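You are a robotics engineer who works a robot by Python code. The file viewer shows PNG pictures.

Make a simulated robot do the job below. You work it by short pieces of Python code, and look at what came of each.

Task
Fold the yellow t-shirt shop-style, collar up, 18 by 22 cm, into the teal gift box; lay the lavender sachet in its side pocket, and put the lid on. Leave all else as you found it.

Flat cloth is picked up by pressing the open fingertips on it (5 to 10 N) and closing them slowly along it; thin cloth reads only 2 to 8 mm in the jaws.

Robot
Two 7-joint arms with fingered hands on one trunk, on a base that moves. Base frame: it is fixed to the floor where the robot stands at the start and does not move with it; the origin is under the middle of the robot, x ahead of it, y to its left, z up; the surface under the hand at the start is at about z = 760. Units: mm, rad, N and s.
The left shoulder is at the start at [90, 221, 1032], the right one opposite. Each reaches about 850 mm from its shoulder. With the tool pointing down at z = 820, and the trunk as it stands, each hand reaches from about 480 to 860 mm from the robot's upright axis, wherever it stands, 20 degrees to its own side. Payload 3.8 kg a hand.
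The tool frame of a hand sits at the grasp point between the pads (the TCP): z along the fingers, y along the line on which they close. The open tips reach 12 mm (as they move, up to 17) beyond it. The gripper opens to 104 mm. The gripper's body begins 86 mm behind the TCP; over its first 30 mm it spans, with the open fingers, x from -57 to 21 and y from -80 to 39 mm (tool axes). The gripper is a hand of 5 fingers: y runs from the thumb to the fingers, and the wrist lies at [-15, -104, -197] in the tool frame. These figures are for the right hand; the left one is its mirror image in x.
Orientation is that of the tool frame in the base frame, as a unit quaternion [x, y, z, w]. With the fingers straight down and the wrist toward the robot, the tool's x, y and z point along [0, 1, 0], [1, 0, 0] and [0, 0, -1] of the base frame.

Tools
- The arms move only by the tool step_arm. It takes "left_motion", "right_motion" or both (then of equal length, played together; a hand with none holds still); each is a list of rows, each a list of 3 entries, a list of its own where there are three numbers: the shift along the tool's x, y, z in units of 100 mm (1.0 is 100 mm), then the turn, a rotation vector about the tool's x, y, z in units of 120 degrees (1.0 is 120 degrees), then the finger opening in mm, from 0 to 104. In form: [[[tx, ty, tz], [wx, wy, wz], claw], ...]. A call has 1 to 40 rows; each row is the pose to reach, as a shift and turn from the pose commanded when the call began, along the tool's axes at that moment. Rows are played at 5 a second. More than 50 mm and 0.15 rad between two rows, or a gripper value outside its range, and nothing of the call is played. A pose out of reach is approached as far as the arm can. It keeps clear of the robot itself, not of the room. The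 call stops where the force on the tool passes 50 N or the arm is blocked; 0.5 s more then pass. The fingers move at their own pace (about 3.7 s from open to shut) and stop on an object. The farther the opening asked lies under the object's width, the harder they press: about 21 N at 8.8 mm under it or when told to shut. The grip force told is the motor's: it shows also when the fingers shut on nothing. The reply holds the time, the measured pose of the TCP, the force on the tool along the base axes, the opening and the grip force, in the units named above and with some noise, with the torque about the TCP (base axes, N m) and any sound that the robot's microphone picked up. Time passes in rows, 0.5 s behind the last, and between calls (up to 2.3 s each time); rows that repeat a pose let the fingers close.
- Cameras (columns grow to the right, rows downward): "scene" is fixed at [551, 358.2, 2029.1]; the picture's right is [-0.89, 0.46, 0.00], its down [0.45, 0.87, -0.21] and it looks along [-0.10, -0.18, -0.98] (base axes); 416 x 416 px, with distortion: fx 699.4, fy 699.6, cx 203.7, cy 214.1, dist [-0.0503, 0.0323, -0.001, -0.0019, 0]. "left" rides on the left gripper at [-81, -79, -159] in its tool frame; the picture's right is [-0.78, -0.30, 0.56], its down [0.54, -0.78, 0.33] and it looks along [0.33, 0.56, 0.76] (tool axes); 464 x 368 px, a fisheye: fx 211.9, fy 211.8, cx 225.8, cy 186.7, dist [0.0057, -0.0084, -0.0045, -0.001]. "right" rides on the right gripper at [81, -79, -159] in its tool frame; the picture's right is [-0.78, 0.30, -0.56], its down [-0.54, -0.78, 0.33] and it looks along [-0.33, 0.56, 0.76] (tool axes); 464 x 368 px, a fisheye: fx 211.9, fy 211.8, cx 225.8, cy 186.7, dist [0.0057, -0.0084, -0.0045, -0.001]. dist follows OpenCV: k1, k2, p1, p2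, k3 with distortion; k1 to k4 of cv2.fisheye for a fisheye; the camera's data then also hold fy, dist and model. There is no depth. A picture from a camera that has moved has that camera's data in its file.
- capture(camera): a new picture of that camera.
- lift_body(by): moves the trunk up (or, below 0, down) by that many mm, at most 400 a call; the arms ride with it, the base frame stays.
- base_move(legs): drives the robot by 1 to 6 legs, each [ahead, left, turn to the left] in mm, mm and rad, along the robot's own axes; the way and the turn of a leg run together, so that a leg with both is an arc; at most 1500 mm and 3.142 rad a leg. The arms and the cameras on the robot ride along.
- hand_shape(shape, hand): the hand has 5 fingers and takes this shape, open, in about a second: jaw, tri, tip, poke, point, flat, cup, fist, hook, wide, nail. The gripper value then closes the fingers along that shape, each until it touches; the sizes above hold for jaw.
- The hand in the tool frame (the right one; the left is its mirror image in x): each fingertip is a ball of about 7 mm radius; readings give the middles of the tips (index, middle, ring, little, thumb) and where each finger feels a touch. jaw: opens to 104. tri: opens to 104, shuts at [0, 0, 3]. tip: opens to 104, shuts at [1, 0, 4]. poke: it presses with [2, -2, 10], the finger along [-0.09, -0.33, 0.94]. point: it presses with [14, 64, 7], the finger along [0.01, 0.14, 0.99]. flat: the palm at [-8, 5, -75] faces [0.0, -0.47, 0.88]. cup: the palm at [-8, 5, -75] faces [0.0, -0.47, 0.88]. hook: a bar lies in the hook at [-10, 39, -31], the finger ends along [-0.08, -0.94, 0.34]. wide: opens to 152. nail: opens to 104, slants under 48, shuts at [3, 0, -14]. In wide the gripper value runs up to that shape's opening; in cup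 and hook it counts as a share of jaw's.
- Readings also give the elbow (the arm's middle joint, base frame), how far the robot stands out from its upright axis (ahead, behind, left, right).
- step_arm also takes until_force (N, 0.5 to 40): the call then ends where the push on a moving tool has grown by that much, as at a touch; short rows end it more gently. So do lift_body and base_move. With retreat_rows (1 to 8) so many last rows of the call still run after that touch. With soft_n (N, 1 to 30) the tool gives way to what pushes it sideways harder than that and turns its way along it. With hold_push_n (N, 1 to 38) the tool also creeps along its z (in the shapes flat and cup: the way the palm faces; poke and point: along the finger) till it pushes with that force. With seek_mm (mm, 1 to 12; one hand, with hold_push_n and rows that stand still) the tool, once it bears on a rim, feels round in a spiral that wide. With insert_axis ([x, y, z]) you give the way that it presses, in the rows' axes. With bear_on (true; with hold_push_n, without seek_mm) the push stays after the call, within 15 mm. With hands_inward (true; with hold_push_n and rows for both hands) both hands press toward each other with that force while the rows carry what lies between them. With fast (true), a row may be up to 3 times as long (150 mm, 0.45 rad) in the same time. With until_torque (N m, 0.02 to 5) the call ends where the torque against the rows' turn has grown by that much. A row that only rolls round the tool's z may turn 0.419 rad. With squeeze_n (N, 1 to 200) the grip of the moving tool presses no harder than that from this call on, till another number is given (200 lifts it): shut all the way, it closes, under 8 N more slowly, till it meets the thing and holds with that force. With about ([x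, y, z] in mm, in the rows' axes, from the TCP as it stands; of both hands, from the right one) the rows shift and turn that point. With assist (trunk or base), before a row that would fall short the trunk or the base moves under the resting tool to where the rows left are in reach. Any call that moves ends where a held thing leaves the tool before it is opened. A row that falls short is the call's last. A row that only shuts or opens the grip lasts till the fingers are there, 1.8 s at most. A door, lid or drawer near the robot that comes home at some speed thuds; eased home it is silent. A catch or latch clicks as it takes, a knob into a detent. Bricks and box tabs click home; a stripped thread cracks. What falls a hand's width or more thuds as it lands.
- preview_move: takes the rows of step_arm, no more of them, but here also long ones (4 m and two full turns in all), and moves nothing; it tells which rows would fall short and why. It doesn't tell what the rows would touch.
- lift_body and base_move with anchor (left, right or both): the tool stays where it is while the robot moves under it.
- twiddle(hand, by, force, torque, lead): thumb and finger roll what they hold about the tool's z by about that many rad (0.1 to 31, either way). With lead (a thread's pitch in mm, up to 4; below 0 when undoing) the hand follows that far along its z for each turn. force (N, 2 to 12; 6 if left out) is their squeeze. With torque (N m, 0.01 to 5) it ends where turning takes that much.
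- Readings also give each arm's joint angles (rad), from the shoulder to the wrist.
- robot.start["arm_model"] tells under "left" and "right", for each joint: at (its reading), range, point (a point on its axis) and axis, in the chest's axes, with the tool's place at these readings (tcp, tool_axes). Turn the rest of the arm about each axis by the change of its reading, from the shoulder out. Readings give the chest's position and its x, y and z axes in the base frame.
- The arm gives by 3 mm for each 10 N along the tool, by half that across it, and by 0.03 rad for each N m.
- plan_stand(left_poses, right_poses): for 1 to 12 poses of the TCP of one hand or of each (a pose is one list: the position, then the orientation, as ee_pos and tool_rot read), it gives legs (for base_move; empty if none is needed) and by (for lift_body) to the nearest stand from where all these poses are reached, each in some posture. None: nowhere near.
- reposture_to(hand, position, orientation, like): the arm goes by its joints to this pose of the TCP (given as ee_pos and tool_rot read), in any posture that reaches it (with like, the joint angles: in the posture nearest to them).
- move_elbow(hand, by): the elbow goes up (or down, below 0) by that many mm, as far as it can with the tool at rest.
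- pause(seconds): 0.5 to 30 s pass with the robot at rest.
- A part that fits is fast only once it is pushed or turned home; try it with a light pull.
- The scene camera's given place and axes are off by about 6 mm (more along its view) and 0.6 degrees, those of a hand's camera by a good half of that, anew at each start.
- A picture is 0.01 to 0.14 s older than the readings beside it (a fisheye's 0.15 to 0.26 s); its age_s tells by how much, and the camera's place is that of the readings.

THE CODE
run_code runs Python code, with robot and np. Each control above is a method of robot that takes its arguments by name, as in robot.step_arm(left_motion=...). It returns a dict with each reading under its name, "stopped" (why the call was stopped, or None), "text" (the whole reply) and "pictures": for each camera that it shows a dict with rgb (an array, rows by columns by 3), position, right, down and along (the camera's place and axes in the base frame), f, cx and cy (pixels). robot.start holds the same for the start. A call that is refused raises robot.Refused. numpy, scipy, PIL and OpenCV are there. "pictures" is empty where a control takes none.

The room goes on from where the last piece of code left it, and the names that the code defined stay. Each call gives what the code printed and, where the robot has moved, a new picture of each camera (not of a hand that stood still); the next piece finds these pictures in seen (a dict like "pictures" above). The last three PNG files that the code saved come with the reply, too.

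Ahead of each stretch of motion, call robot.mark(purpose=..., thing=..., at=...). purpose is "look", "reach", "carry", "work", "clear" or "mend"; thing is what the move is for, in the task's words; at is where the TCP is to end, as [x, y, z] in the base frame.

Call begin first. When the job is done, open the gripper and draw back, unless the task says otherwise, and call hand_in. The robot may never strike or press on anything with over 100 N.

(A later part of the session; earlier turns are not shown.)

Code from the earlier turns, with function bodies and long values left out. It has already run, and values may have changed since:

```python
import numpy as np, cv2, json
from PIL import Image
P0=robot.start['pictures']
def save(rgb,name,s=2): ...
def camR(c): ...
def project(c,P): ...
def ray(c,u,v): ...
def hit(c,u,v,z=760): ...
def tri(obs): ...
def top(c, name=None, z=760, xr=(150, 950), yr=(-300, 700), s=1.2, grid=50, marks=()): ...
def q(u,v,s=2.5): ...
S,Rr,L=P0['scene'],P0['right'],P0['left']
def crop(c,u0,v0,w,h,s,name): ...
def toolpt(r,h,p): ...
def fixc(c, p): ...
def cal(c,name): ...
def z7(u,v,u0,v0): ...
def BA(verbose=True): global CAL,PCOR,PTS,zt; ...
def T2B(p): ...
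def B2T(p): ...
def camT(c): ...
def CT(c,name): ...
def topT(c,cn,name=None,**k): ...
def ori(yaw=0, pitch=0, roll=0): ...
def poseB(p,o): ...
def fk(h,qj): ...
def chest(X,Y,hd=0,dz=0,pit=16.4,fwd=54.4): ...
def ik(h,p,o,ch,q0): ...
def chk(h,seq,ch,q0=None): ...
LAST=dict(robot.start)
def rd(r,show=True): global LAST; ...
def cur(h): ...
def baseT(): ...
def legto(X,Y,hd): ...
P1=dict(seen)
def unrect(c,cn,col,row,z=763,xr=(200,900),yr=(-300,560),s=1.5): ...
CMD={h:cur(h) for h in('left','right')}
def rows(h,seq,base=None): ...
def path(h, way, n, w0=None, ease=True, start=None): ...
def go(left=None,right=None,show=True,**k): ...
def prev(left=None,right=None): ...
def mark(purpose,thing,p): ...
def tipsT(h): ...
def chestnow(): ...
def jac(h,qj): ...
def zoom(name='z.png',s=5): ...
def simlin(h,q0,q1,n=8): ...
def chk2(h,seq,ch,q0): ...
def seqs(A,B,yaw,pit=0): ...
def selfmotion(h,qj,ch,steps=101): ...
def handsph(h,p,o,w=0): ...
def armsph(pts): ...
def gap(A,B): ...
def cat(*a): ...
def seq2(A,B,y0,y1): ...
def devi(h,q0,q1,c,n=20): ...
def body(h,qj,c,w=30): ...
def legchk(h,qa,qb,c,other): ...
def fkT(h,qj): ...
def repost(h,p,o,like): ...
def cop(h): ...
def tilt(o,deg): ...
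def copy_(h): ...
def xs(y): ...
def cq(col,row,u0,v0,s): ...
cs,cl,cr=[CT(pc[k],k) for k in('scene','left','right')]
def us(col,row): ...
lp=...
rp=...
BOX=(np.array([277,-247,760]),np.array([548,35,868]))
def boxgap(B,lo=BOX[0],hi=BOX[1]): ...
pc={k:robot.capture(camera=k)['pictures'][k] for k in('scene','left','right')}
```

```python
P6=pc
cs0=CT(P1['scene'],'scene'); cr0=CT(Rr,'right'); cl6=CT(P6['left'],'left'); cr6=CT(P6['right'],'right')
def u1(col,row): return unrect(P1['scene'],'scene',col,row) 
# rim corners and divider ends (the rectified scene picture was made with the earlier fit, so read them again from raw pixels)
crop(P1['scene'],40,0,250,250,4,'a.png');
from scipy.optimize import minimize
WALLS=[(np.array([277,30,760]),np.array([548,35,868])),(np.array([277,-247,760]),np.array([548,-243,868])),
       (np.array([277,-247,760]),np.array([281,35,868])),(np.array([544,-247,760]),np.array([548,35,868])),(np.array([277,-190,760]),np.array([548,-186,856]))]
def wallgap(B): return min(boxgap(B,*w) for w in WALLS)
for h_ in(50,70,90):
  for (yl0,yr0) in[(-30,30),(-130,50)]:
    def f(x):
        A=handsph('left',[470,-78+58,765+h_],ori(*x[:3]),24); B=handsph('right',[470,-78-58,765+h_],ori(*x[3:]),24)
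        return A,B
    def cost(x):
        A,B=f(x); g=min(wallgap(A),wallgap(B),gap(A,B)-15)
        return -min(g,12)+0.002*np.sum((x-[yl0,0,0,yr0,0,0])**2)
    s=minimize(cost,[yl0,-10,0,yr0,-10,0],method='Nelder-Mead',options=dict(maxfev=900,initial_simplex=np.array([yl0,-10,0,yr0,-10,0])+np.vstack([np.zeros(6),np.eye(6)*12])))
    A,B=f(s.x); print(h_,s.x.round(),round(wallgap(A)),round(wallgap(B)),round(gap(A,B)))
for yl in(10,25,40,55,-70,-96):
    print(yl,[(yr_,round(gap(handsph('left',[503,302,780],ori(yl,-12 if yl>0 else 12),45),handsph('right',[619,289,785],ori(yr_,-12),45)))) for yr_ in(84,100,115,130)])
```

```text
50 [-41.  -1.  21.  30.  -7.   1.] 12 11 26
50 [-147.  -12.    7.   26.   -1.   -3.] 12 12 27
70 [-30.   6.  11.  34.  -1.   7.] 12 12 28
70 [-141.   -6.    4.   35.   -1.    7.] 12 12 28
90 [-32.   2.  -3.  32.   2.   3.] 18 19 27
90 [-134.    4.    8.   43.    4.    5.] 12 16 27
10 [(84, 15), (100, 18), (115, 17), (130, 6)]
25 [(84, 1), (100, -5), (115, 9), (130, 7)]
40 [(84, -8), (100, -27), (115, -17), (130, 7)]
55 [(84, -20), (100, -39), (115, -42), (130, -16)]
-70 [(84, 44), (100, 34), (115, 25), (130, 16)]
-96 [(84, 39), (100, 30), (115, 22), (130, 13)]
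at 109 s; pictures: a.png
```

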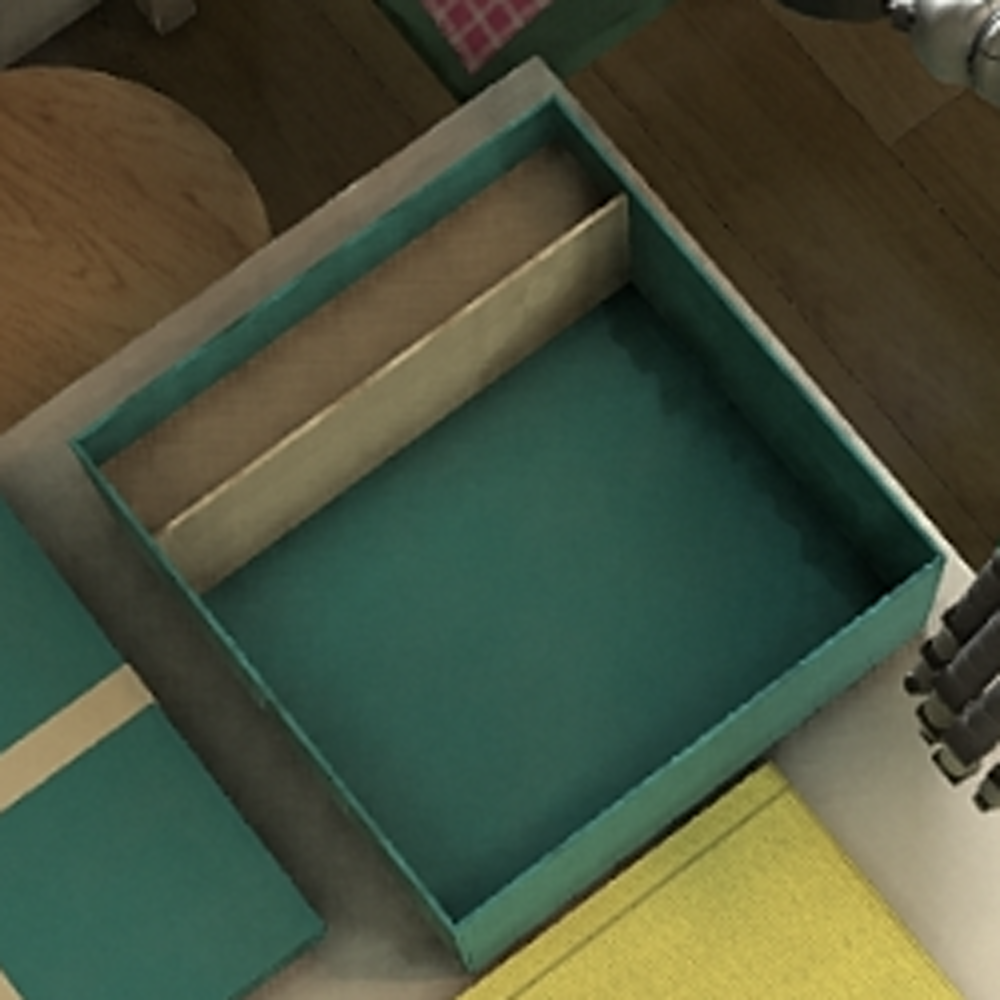

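```python
def s1(col,row): return cq(col,row,40,0,4)
def l6(col,row): return cq(col,row,0,0,2.2)
for n,o in {'NL':[(cs0,*s1(946,557)),(cl6,*l6(812,188))],'NR':[(cs0,*s1(555,95)),(cl6,*l6(619,66))],'FR':[(cs0,*s1(72,442)),(cl6,*l6(406,215))],
            'FL':[(cs0,*s1(456,931)),(cr6,*l6(274,531))],'divN top':[(cs0,*s1(626,197)),(cl6,*l6(641,84))],'divN bot':[(cs0,*s1(632,284)),(cl6,*l6(682,160))],
            'divF top':[(cs0,*s1(157,537)),(cl6,*l6(421,236))],'divF bot':[(cs0,*s1(203,595)),(cl6,*l6(476,292))],'FL bot':[(cs0,*s1(468,970)),(cl6,*l6(515,476))]}.items():
    print(n,tri(o),'scene@866',hit(o[0][0],*o[0][1:],866 if 'bot' not in n and 'div' not in n else (856 if 'top' in n else 764)).round(1))
qL=LAST['left_joint angles']; qR=LAST['right_joint angles']; print(qL,qR,baseT())
for X,Y,hd in [(-13,179,20),(-30,100,5),(-30,50,0)]:
    c=chest(X,Y,hd)
    a=chk2('left',[([503,305,780],ori(-72,12)),([503,240,1090],ori(-72,0))],c,qL); b=chk2('right',[([619,290,785],ori(98,-12)),([619,230,1090],ori(98,0))],c,qR)
    print((X,Y,hd),a[:3],b[:3])
for X,Y,hd in [(-30,50,0),(-40,-60,0),(-40,-60,-15),(-40,0,-20),(-20,-40,-30),(-80,-40,-20)]:
  for dz in (0,100):
    c=chest(X,Y,hd,dz)
    a=chk2('left',[([345,-20,1080],ori(-135,0)),([345,-20,955],ori(-140,0)),([470,-20,820],ori(-142,-8,6))],c,qL); b=chk2('right',[([345,-136,1080],ori(35,0)),([345,-136,955],ori(32,0)),([470,-136,820],ori(30,0,3))],c,qR)
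    print((X,Y,hd,dz),a[0],[float(x) for x in a[1]],b[0],[float(x) for x in b[1]],a[2][0],b[2][0])
```

```text
NL (array([275.2,  30.8, 864.5]), [[1.1, -0.3], [-1.5, 0.5]]) scene@866 [277.7  30.3 866. ]
NR (array([ 276.8, -251.7,  855.8]), [[1.0, -0.6], [-0.7, 0.5]]) scene@866 [ 281.8 -247.4  866. ]
FR (array([ 547.9, -248.1,  858.1]), [[0.5, -0.9], [-0.4, 0.7]]) scene@866 [ 550.  -243.8  866. ]
FL (array([548.6,  38. , 891.6]), [[-1.0, 0.3], [-1.5, -1.7]]) scene@866 [545.6  33.9 866. ]
divN top (array([ 281.4, -192.7,  854.2]), [[0.8, -0.5], [-0.7, 0.5]]) scene@866 [ 283.6 -192.2  856. ]
divN bot (array([ 280.3, -190.6,  759.6]), [[0.8, -0.5], [-0.6, 0.5]]) scene@866 [ 283.4 -189.1  764. ]
divF top (array([ 539.1, -194.1,  850.9]), [[1.5, -3.1], [-1.4, 2.5]]) scene@866 [ 544.9 -189.   856. ]
divF bot (array([ 537.9, -188.5,  761.9]), [[0.3, -0.7], [-0.3, 0.5]]) scene@866 [ 539.2 -187.   764. ]
FL bot (array([545.4,  29.8, 752.6]), [[-0.0, -0.5], [-0.1, 0.6]]) scene@866 [546.6  32.7 764. ]
[1.84, 0.024, -1.395, 1.393, 1.864, -1.089, -0.522] [1.361, 1.093, -0.702, 1.546, 1.799, -1.534, -0.775] (np.float64(-13.514448934463731), np.float64(178.9395419408404), np.float64(19.824058921446714))
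(-13, 179, 20) ([0, 0], [np.float64(0.91), np.float64(0.51)], [[1.4, 0.5, -1.3, 1.6, 1.8, -1.0, -0.8], [2.2, 0.1, -1.2, 1.1, 2.0, -1.5, -0.4]]) ([0, 0], [np.float64(0.65), np.float64(0.35)], [[1.6, 0.5, -1.2, 1.2, 1.6, -1.4, -0.8], [2.2, 0.6, -1.3, 1.0, 2.1, -1.7, -0.8]])
(-30, 100, 5) ([0, 0], [np.float64(0.81), np.float64(0.47)], [[1.3, 1.0, -1.1, 1.7, 1.9, -1.0, -0.9], [2.2, 0.7, -1.2, 1.4, 2.0, -1.5, -0.4]]) ([23, 29], [np.float64(0.04), np.float64(0.16)], [[1.8, -0.4, -1.6, 0.2, 2.0, -1.2, -1.1], [2.2, -0.2, -1.1, 0.2, 1.9, -1.6, -1.1]])
(-30, 50, 0) ([0, 0], [np.float64(0.76), np.float64(0.41)], [[1.2, 1.3, -1.0, 1.7, 2.1, -1.0, -1.1], [2.2, 0.9, -1.2, 1.5, 2.1, -1.6, -0.5]]) ([58, 55], [np.float64(0.01), np.float64(0.07)], [[1.8, -0.4, -1.6, 0.4, 1.9, -1.1, -1.0], [2.2, -0.3, -1.2, 0.2, 2.0, -1.4, -1.0]])
(-30, 50, 0, 0) [0, 0, 0] [0.34, 0.48, 0.57] [0, 10, 0] [0.26, 0.01, 0.3] [2.1, 0.2, -1.1, 1.5, 2.3, -1.7, -0.8] [2.1, 1.3, -0.9, 2.3, 2.0, -1.6, 0.5]
(-30, 50, 0, 100) [0, 0, 0] [0.48, 0.6, 0.61] [0, 31, 0] [0.02, 0.01, 0.38] [1.9, 0.3, -1.2, 1.7, 2.2, -1.5, -0.9] [1.5, 1.5, -0.6, 2.5, 1.8, -1.4, 0.4]
(-40, -60, 0, 0) [0, 0, 0] [0.26, 0.41, 0.53] [0, 0, 0] [0.31, 0.02, 0.36] [2.1, 0.6, -1.2, 1.6, 2.5, -1.7, -0.9] [2.3, 0.9, -1.1, 2.2, 1.8, -1.6, 0.8]
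(-40, -60, 0, 100) [0, 0, 0] [0.4, 0.54, 0.63] [0, 19, 0] [0.07, 0.01, 0.43] [1.9, 0.7, -1.2, 1.8, 2.3, -1.6, -1.0] [2.0, 1.0, -1.1, 2.4, 1.6, -1.5, 0.9]
(-40, -60, -15, 0) [0, 0, 0] [0.27, 0.42, 0.56] [0, 0, 0] [0.48, 0.22, 0.61] [2.1, 0.9, -1.1, 1.9, 2.5, -1.7, -0.8] [2.2, 0.6, -1.1, 2.0, 1.7, -1.5, 0.7]
(-40, -60, -15, 100) [0, 0, 0] [0.41, 0.34, 0.68] [0, 0, 0] [0.26, 0.13, 0.68] [1.9, 1.1, -1.1, 2.1, 2.4, -1.6, -0.9] [2.0, 0.7, -1.2, 2.2, 1.5, -1.4, 0.8]
(-40, 0, -20, 0) [0, 0, 0] [0.32, 0.42, 0.59] [0, 0, 0] [0.51, 0.24, 0.66] [2.1, 0.9, -1.1, 1.9, 2.4, -1.7, -0.7] [2.2, 0.7, -1.1, 2.0, 1.8, -1.5, 0.5]
(-40, 0, -20, 100) [0, 0, 0] [0.43, 0.34, 0.71] [0, 0, 0] [0.29, 0.16, 0.73] [1.8, 1.0, -1.1, 2.1, 2.3, -1.5, -0.8] [1.9, 0.7, -1.1, 2.2, 1.5, -1.4, 0.6]
(-20, -40, -30, 0) [0, 0, 0] [0.28, 0.17, 0.42] [0, 0, 0] [0.59, 0.34, 0.66] [2.0, 1.3, -0.9, 2.1, 2.6, -1.7, -0.6] [2.2, 0.4, -1.1, 1.9, 1.8, -1.4, 0.5]
(-20, -40, -30, 100) [0, 0, 0] [0.19, 0.08, 0.47] [0, 0, 0] [0.39, 0.26, 0.65] [1.9, 1.5, -1.1, 2.3, 2.5, -1.5, -0.9] [2.0, 0.4, -1.2, 2.1, 1.5, -1.3, 0.6]
(-80, -40, -20, 0) [0, 0, 0] [0.25, 0.42, 0.55] [0, 0, 0] [0.57, 0.41, 0.79] [2.1, 1.0, -1.2, 1.8, 2.5, -1.8, -0.9] [2.2, 0.5, -1.2, 1.9, 1.7, -1.4, 0.5]
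(-80, -40, -20, 100) [0, 0, 0] [0.4, 0.43, 0.67] [0, 0, 0] [0.46, 0.33, 0.76] [1.9, 1.1, -1.2, 2.0, 2.3, -1.6, -1.0] [1.9, 0.5, -1.2, 2.1, 1.5, -1.4, 0.6]
at 109 s; pictures: none, as the robot has not moved
```

```python
topT(P6['left'],'left','t1.png',z=0,xr=(-700,700),yr=(-1500,300),s=.55,grid=100)
topT(P6['left'],'left','t2.png',z=700,xr=(-400,700),yr=(-1100,100),s=.8,grid=100)
topT(P0['right'],'right','t3.png',z=700,xr=(-100,700),yr=(-900,100),s=.9,grid=100)
print(hit(cs0,*s1(470,72),700).round(),hit(cs0,*s1(470,72),760).round(),hit(cs0,*s1(470,72),500).round())
```

```text
[ 262. -356.  700.] [ 278. -328.  760.] [ 210. -447.  500.]
at 109 s; pictures: t1.png, t2.png, t3.png
```

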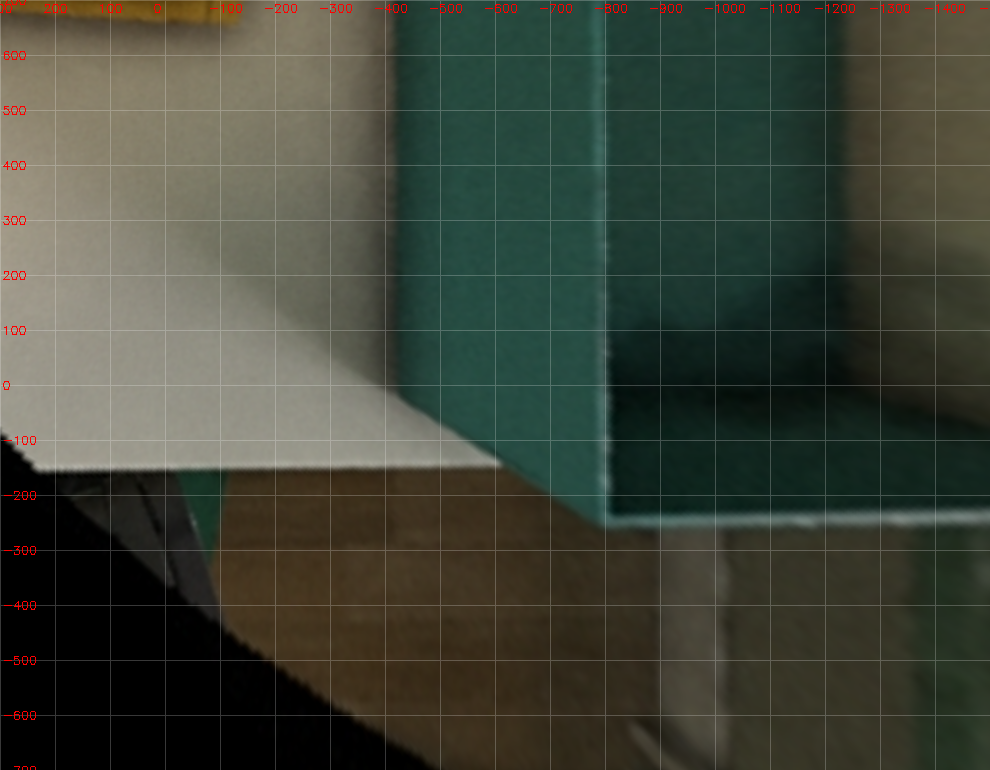

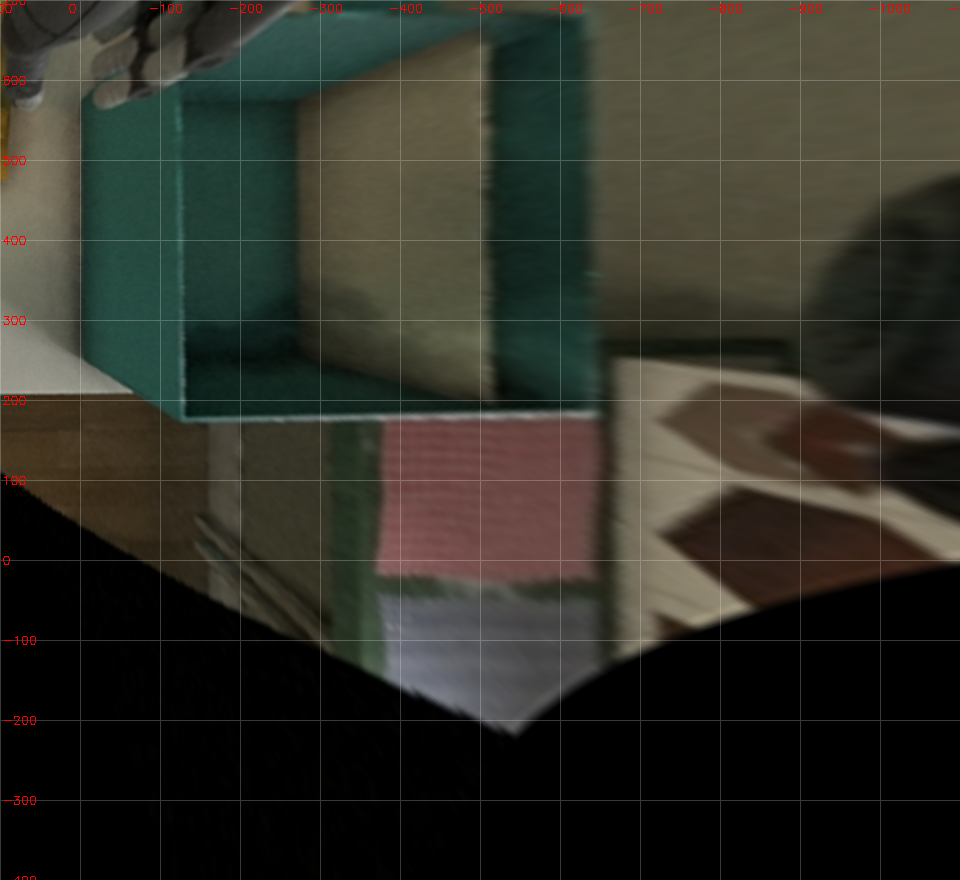

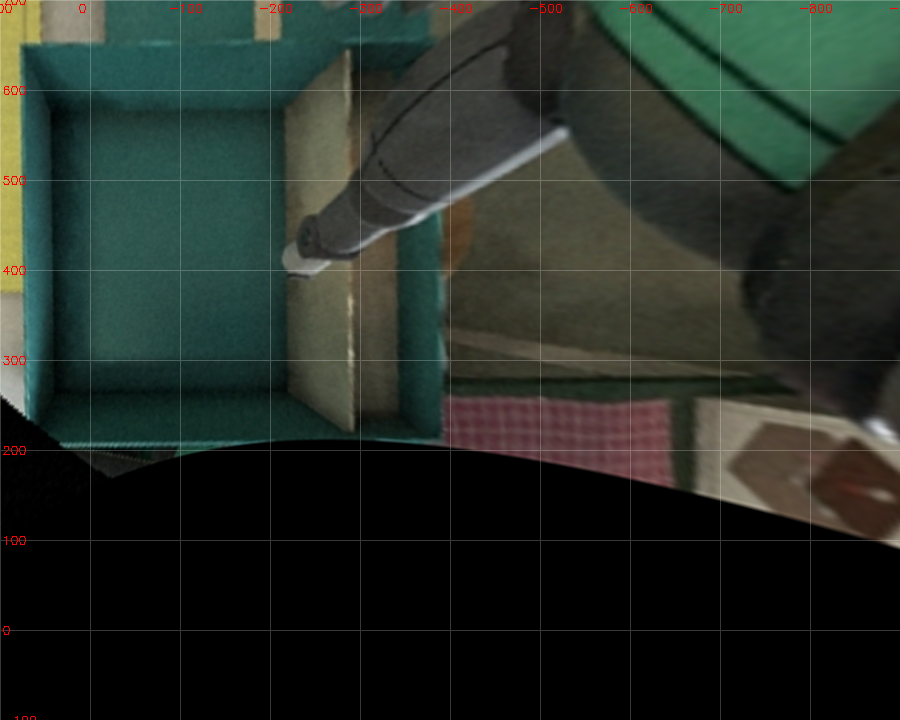

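```python
oL=ori(-78,12,0); oR=ori(90,-10,0)
lp=path('left',[([495,260,875],ori(-80,10,0),30),([507,311,828],oL,30)],14)
rp=path('right',[([620,240,880],ori(89,-7,0),30),([625,301,833],oR,30)],14)
print([round(gap(handsph('left',*a),handsph('right',*b))) for a,b in zip(lp,rp)])
pv=prev(lp,rp)
if 'every row is in reach' in pv['text']:
    mark('reach','folded t-shirt, fold end',[507,311,828])
    r=go(lp,rp)
    pc={k:robot.capture(camera=k)['pictures'][k] for k in('scene','left','right')}
    mk=np.vstack([tipsT('left'),tipsT('right')])
    a=topT(pc['left'],'left',z=775,xr=(450,680),yr=(230,380),s=4,grid=20,marks=mk)
    b=topT(pc['right'],'right',z=781,xr=(450,680),yr=(230,380),s=4,grid=20,marks=mk)
    Image.fromarray(np.hstack([a,b])).save('a.png'); print(mk.round())
    save(pc['left']['rgb'],'b.png',2.2); save(pc['right']['rgb'],'c.png',2.2)
```

```text
[65, 63, 61, 58, 56, 53, 50, 48, 46, 44, 42, 41, 40, 40]
every row is in reach
left fingertips at the last pose, as now bent (base frame): [[444.0, 378.0, 828.0], [460.0, 385.0, 828.0], [474.0, 392.0, 832.0], [489.0, 397.0, 844.0], [434.0, 418.0, 820.0]]
right fingertips at the last pose, as now bent (base frame): [[550.0, 430.0, 826.0], [567.0, 433.0, 826.0], [583.0, 437.0, 830.0], [597.0, 444.0, 841.0], [564.0, 390.0, 834.0]]
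t 112.2 stopped: None
  left [507.6 310.7 827. ] ypr [-78.   11.9  -0. ] F [-0.1 -0.3  0.3] w 28.3 gf 0.1
  right [625.5 301.1 833.4] ypr [ 90.1 -10.2   0. ] F [-0.1  0.  -0.1] w 28.7 gf 0.1
  > left joints allow a turn about the tool's z of: [2.094, -3.665]
  > right joints allow a turn about the tool's z of: [2.094, -0.698]
[[507. 289. 828.]
 [523. 291. 827.]
 [539. 296. 832.]
 [554. 300. 843.]
 [503. 332. 819.]
 [619. 322. 825.]
 [637. 322. 825.]
 [654. 323. 830.]
 [668. 327. 841.]
 [626. 278. 834.]]
at 112 s; pictures: scene, right, left, a.png, b.png, c.png
```

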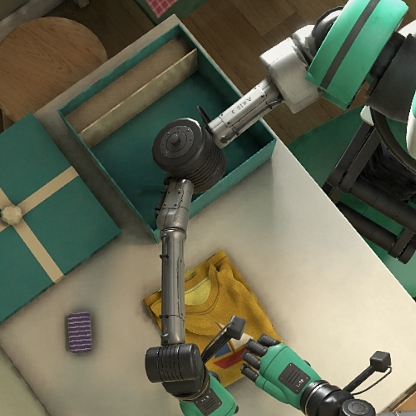

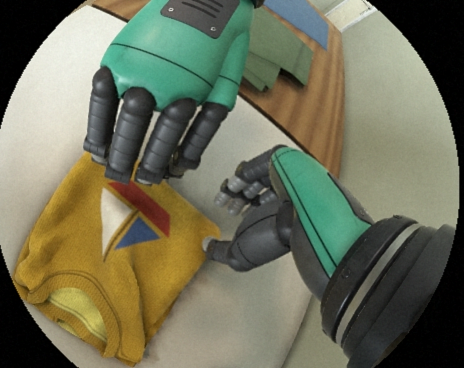

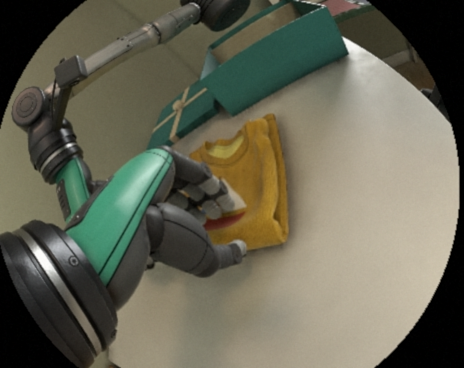

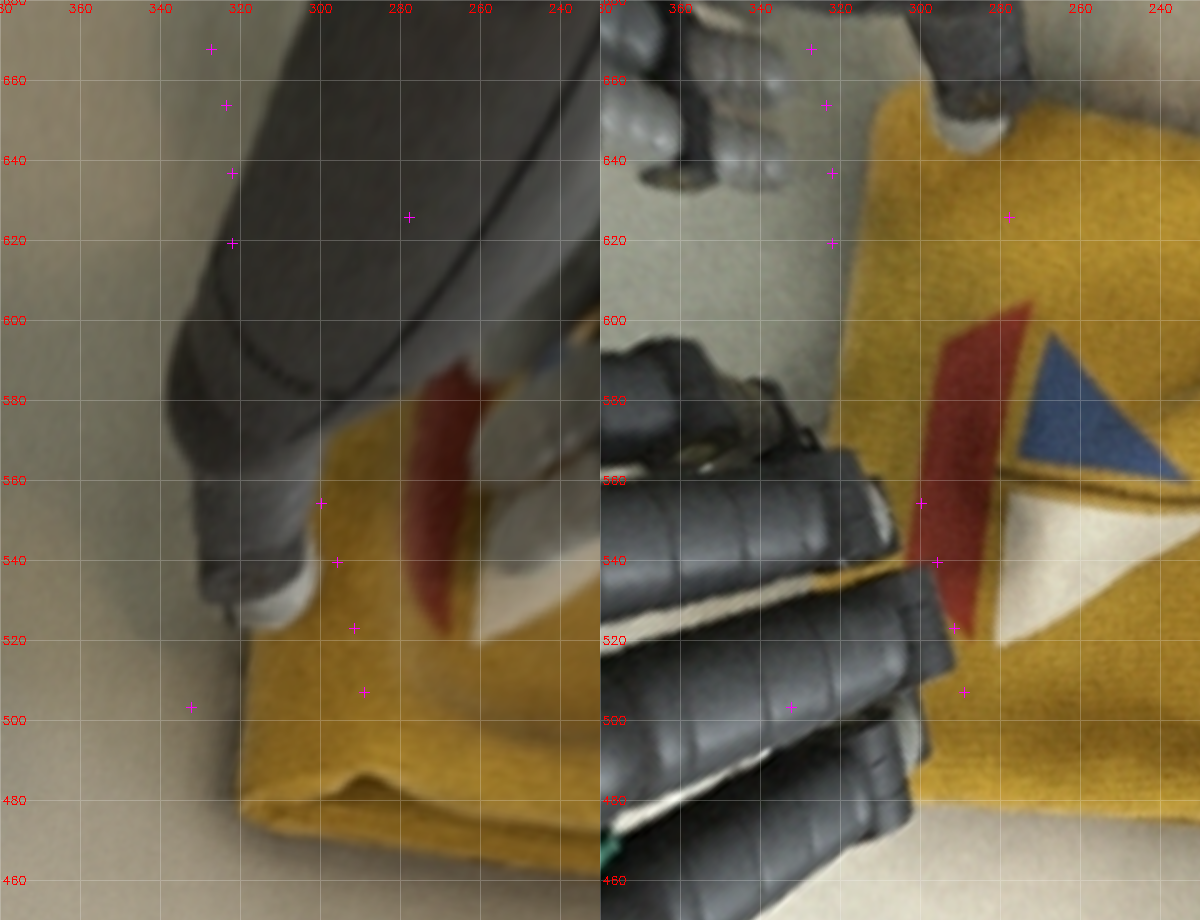

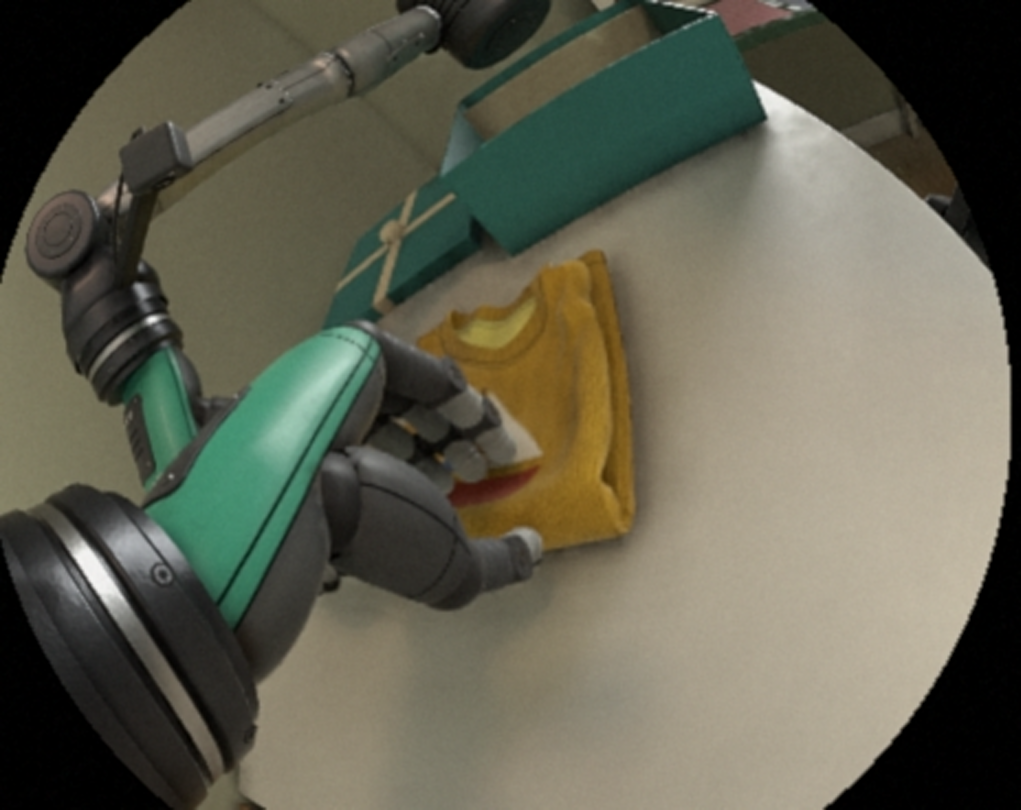

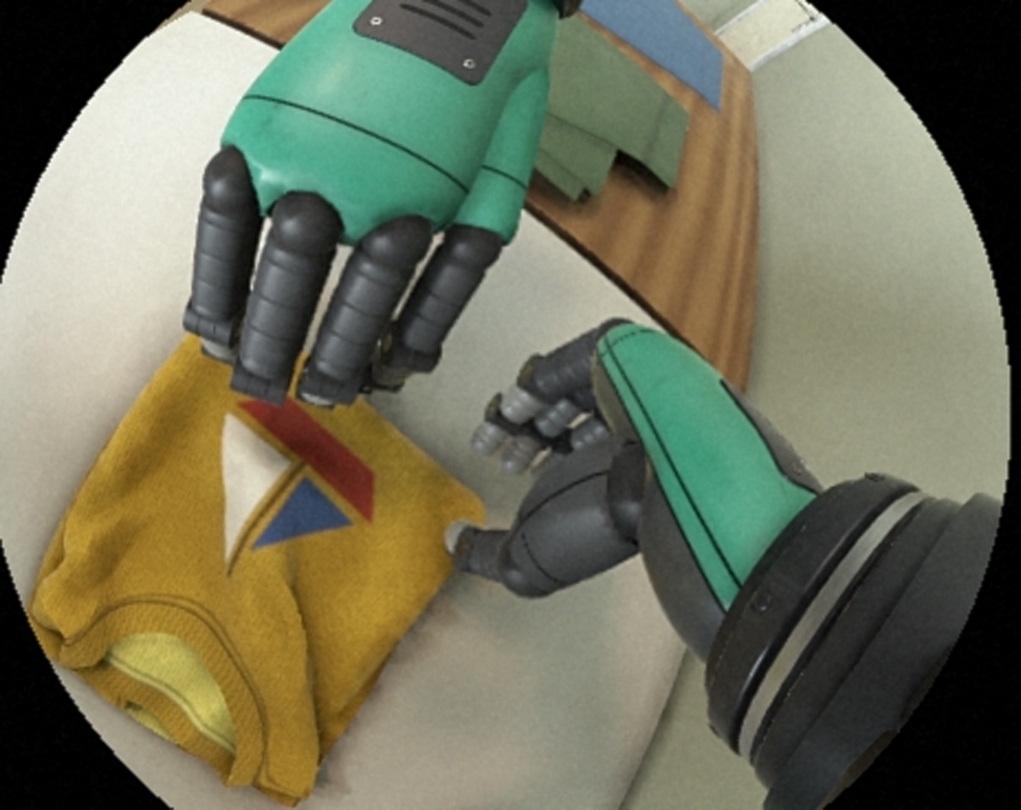

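```python
mark('reach','folded t-shirt, fold end',[505,308,774])
r=go(path('left',[([505,308.5,781],oL,30)],7),path('right',[([629,304,788],oR,30)],7))
r=go([(*CMD['left'],30)]*6,[(*CMD['right'],30)]*6,hold_push_n=8)
cop('left');cop('right'); zoom()
```

```text
t 114.1 stopped: None
  left [506.1 308.2 780.6] ypr [-78.   11.9  -0. ] F [-0.2 -0.3  0.7] w 28.7 gf 0.0
  right [629.3 304.2 788.1] ypr [ 90.1 -10.4   0.1] F [-0.2 -0.1 -0.2] w 28.7 gf 0.1
  > left joints allow a turn about the tool's z of: [2.094, -3.665]
  > right joints allow a turn about the tool's z of: [2.094, -0.698]
t 116.0 stopped: None
  left [506.1 307.5 775.9] ypr [-78.   11.8   0.2] F [0.4 2.1 6.4] w 32.5 gf 0.1
  right [628.4 303.6 780.7] ypr [90.  -9.9 -0. ] F [-0.7  1.2  7.6] w 30.1 gf 0.0
  > left joints allow a turn about the tool's z of: [2.094, -3.665]
  > right joints allow a turn about the tool's z of: [2.094, -0.698]
left centre of pressure in tool x,y [ -7. -26.] Fz 6.4
right centre of pressure in tool x,y [8. 9.] Fz 7.6
at 116 s; pictures: scene, right, left, z.png
```

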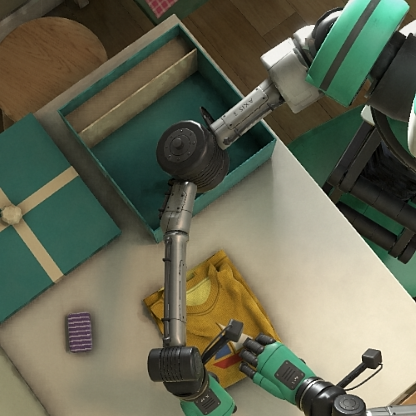

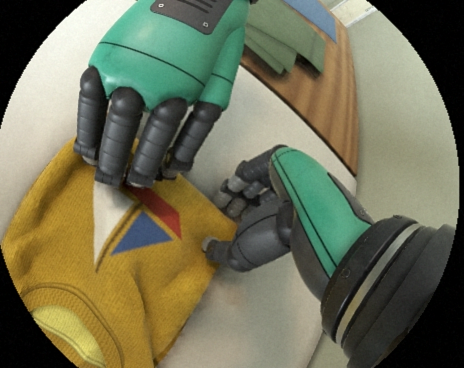

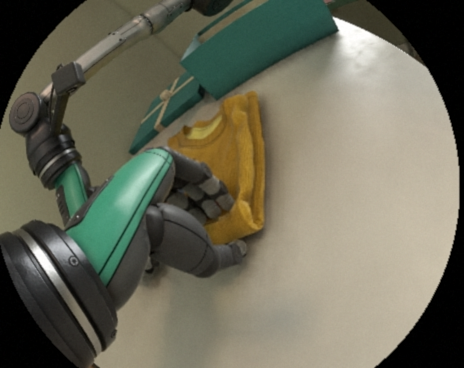

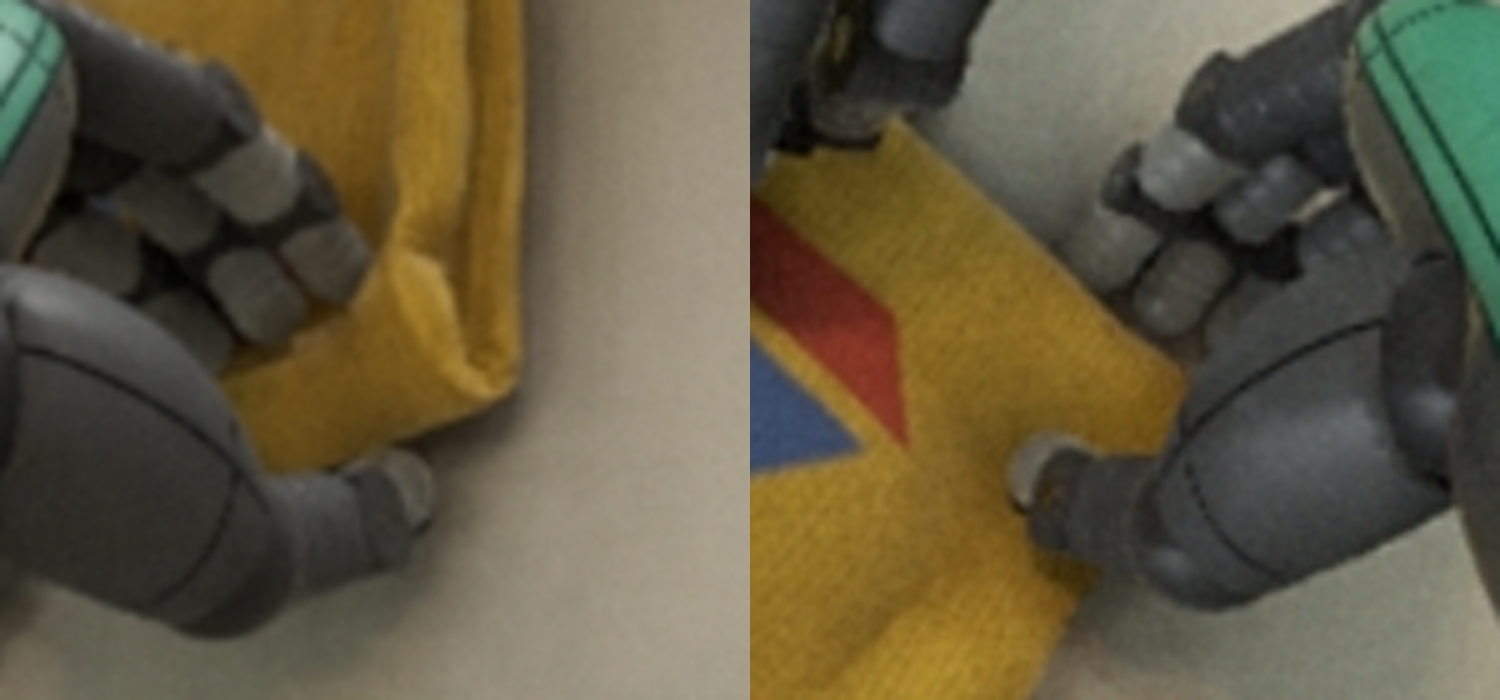

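```python
pl,ol=CMD['left']; pr,orr=CMD['right']; ws=[30,30,26,22,18,14,10,0,0,0]
mark('work','folded t-shirt, pinch the fold end',pl)
r=go([(pl,tilt(ol,-2.5),w) for w in ws],[(pr,orr,w) for w in ws],hold_push_n=9)
for h in('left','right'): print(r[h+'_fingertips'])
zoom()
topT(robot.capture(camera='scene')['pictures']['scene'],'scene','t2.png',z=785,xr=(420,700),yr=(40,380),s=3,grid=20);
```

```text
t 119.1 stopped: None
  left [505.9 304.1 775.4] ypr [-78.1  10.    0.3] F [ 0.9 -2.   8.9] w 9.4 gf 21.3
  right [628.7 302.3 779.7] ypr [ 89.9 -10.2  -0.2] F [-0.  -0.7 10.4] w 10.5 gf 21.3
  > left joints allow a turn about the tool's z of: [1.92, -3.665]
  > right joints allow a turn about the tool's z of: [1.92, -0.698]
[[-4.5, 12.8, 3.9], [13.0, 11.7, 2.8], [28.1, 8.7, 0.6], [43.3, 7.8, -12.0], [-0.3, -6.9, 0.9]]
[[5.5, 12.4, 2.0], [-10.7, 11.9, 2.9], [-27.7, 7.7, 0.1], [-42.0, 9.2, -11.9], [0.8, -7.1, 0.8]]
at 120 s; pictures: scene, right, left, z.png, t2.png
```

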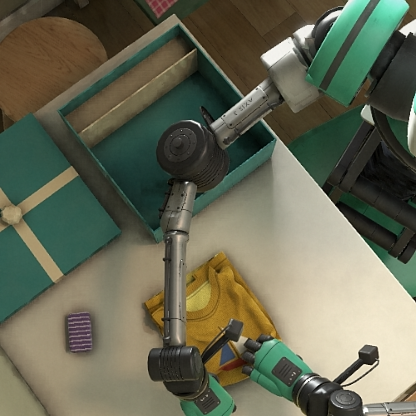

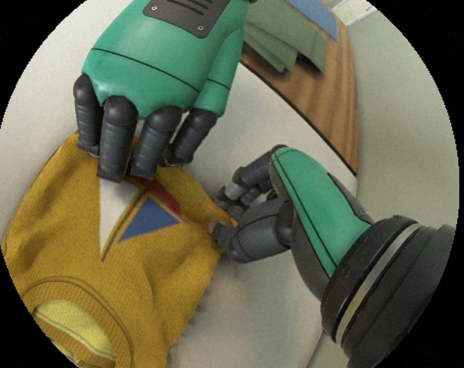

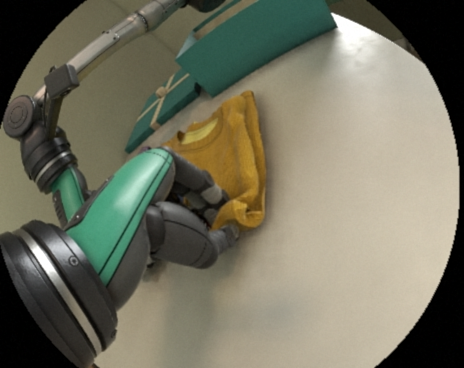

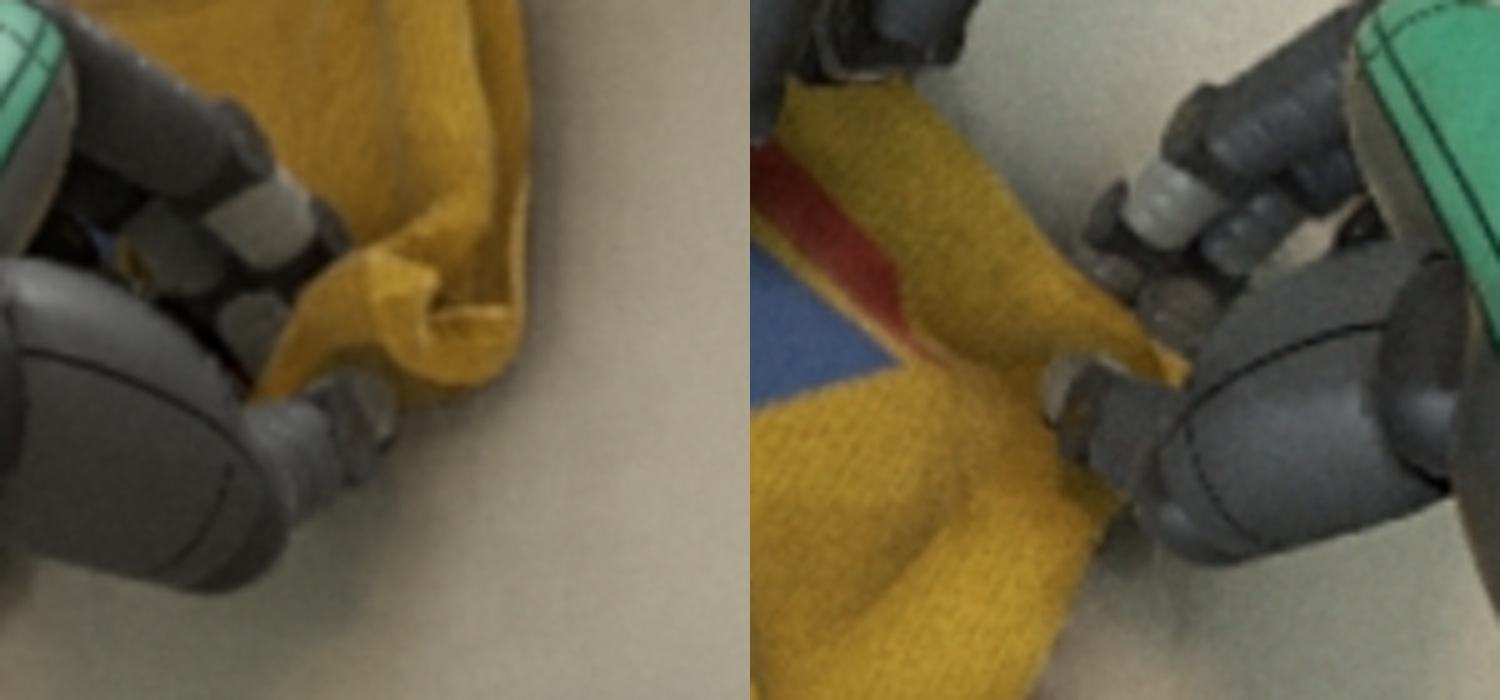

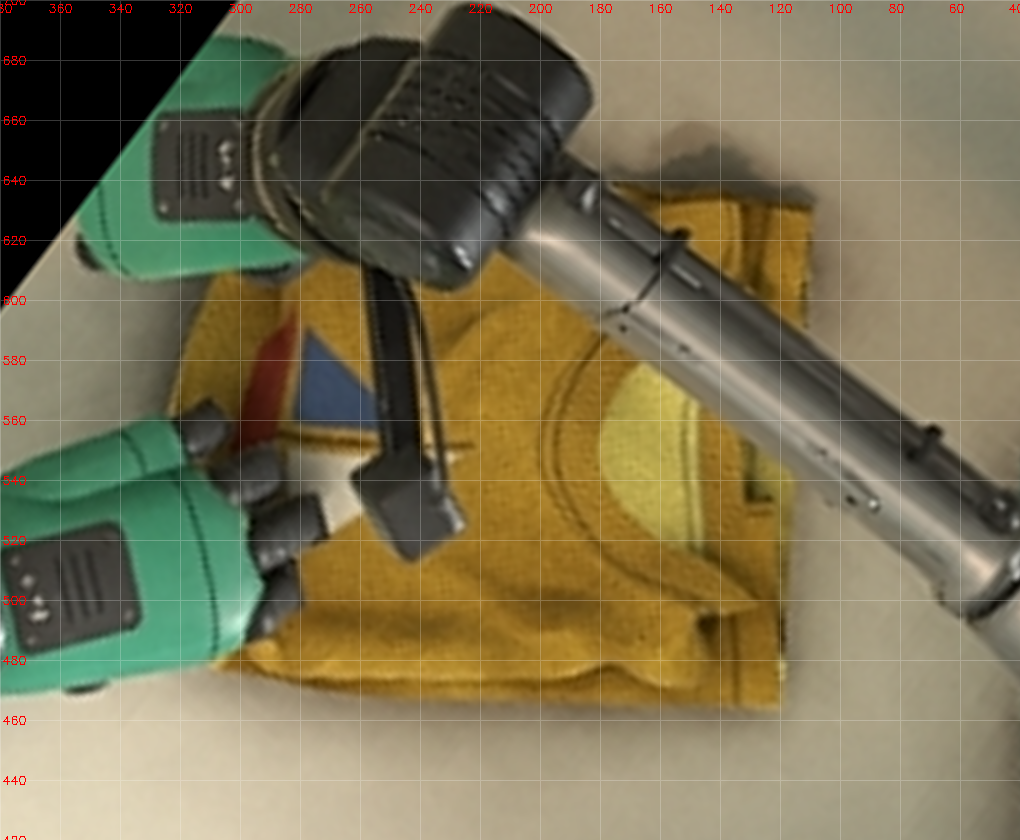

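```python
pl,ol=CMD['left']; pr,orr=CMD['right']
lp=path('left',[(pl+[0,0,18],ol,0),(pl+[-2,-12,95],ori(-80,4,0),0)],12,w0=0)
rp=path('right',[(pr+[0,0,18],orr,0),(pr+[-2,-12,95],ori(88,-4,0),0)],12,w0=0)
mark('carry','folded t-shirt',[413,-80,820])
r=go(lp,rp)
for h in('left','right'): print(r[h+'_fingertips'])
pc={k:robot.capture(camera=k)['pictures'][k] for k in('scene','left','right')}
save(pc['left']['rgb'],'b.png',2.2); save(pc['right']['rgb'],'c.png',2.2); zoom()
```

```text
t 122.5 stopped: None
  left [505.3 293.8 863.9] ypr [-79.5   3.4  -0.2] F [ 1.1 -0.6  0. ] w 8.0 gf 21.1
  right [628.2 289.8 868.9] ypr [88.5 -4.1  0.4] F [-1.   0.2 -0.2] w 8.0 gf 20.9
  > left joints allow a turn about the tool's z of: [1.222, -3.665]
  > right joints allow a turn about the tool's z of: [1.92, -0.873]
[[-5.8, 10.6, 3.6], [10.4, 10.8, 2.9], [28.1, 6.3, 0.3], [43.4, 7.0, -12.1], [-0.3, -6.9, 0.9]]
[[5.6, 12.2, 3.9], [-11.0, 10.3, 2.9], [-27.4, 4.5, -0.6], [-42.2, 8.4, -12.1], [0.8, -7.1, 0.8]]
at 123 s; pictures: scene, right, left, b.png, c.png, z.png
```

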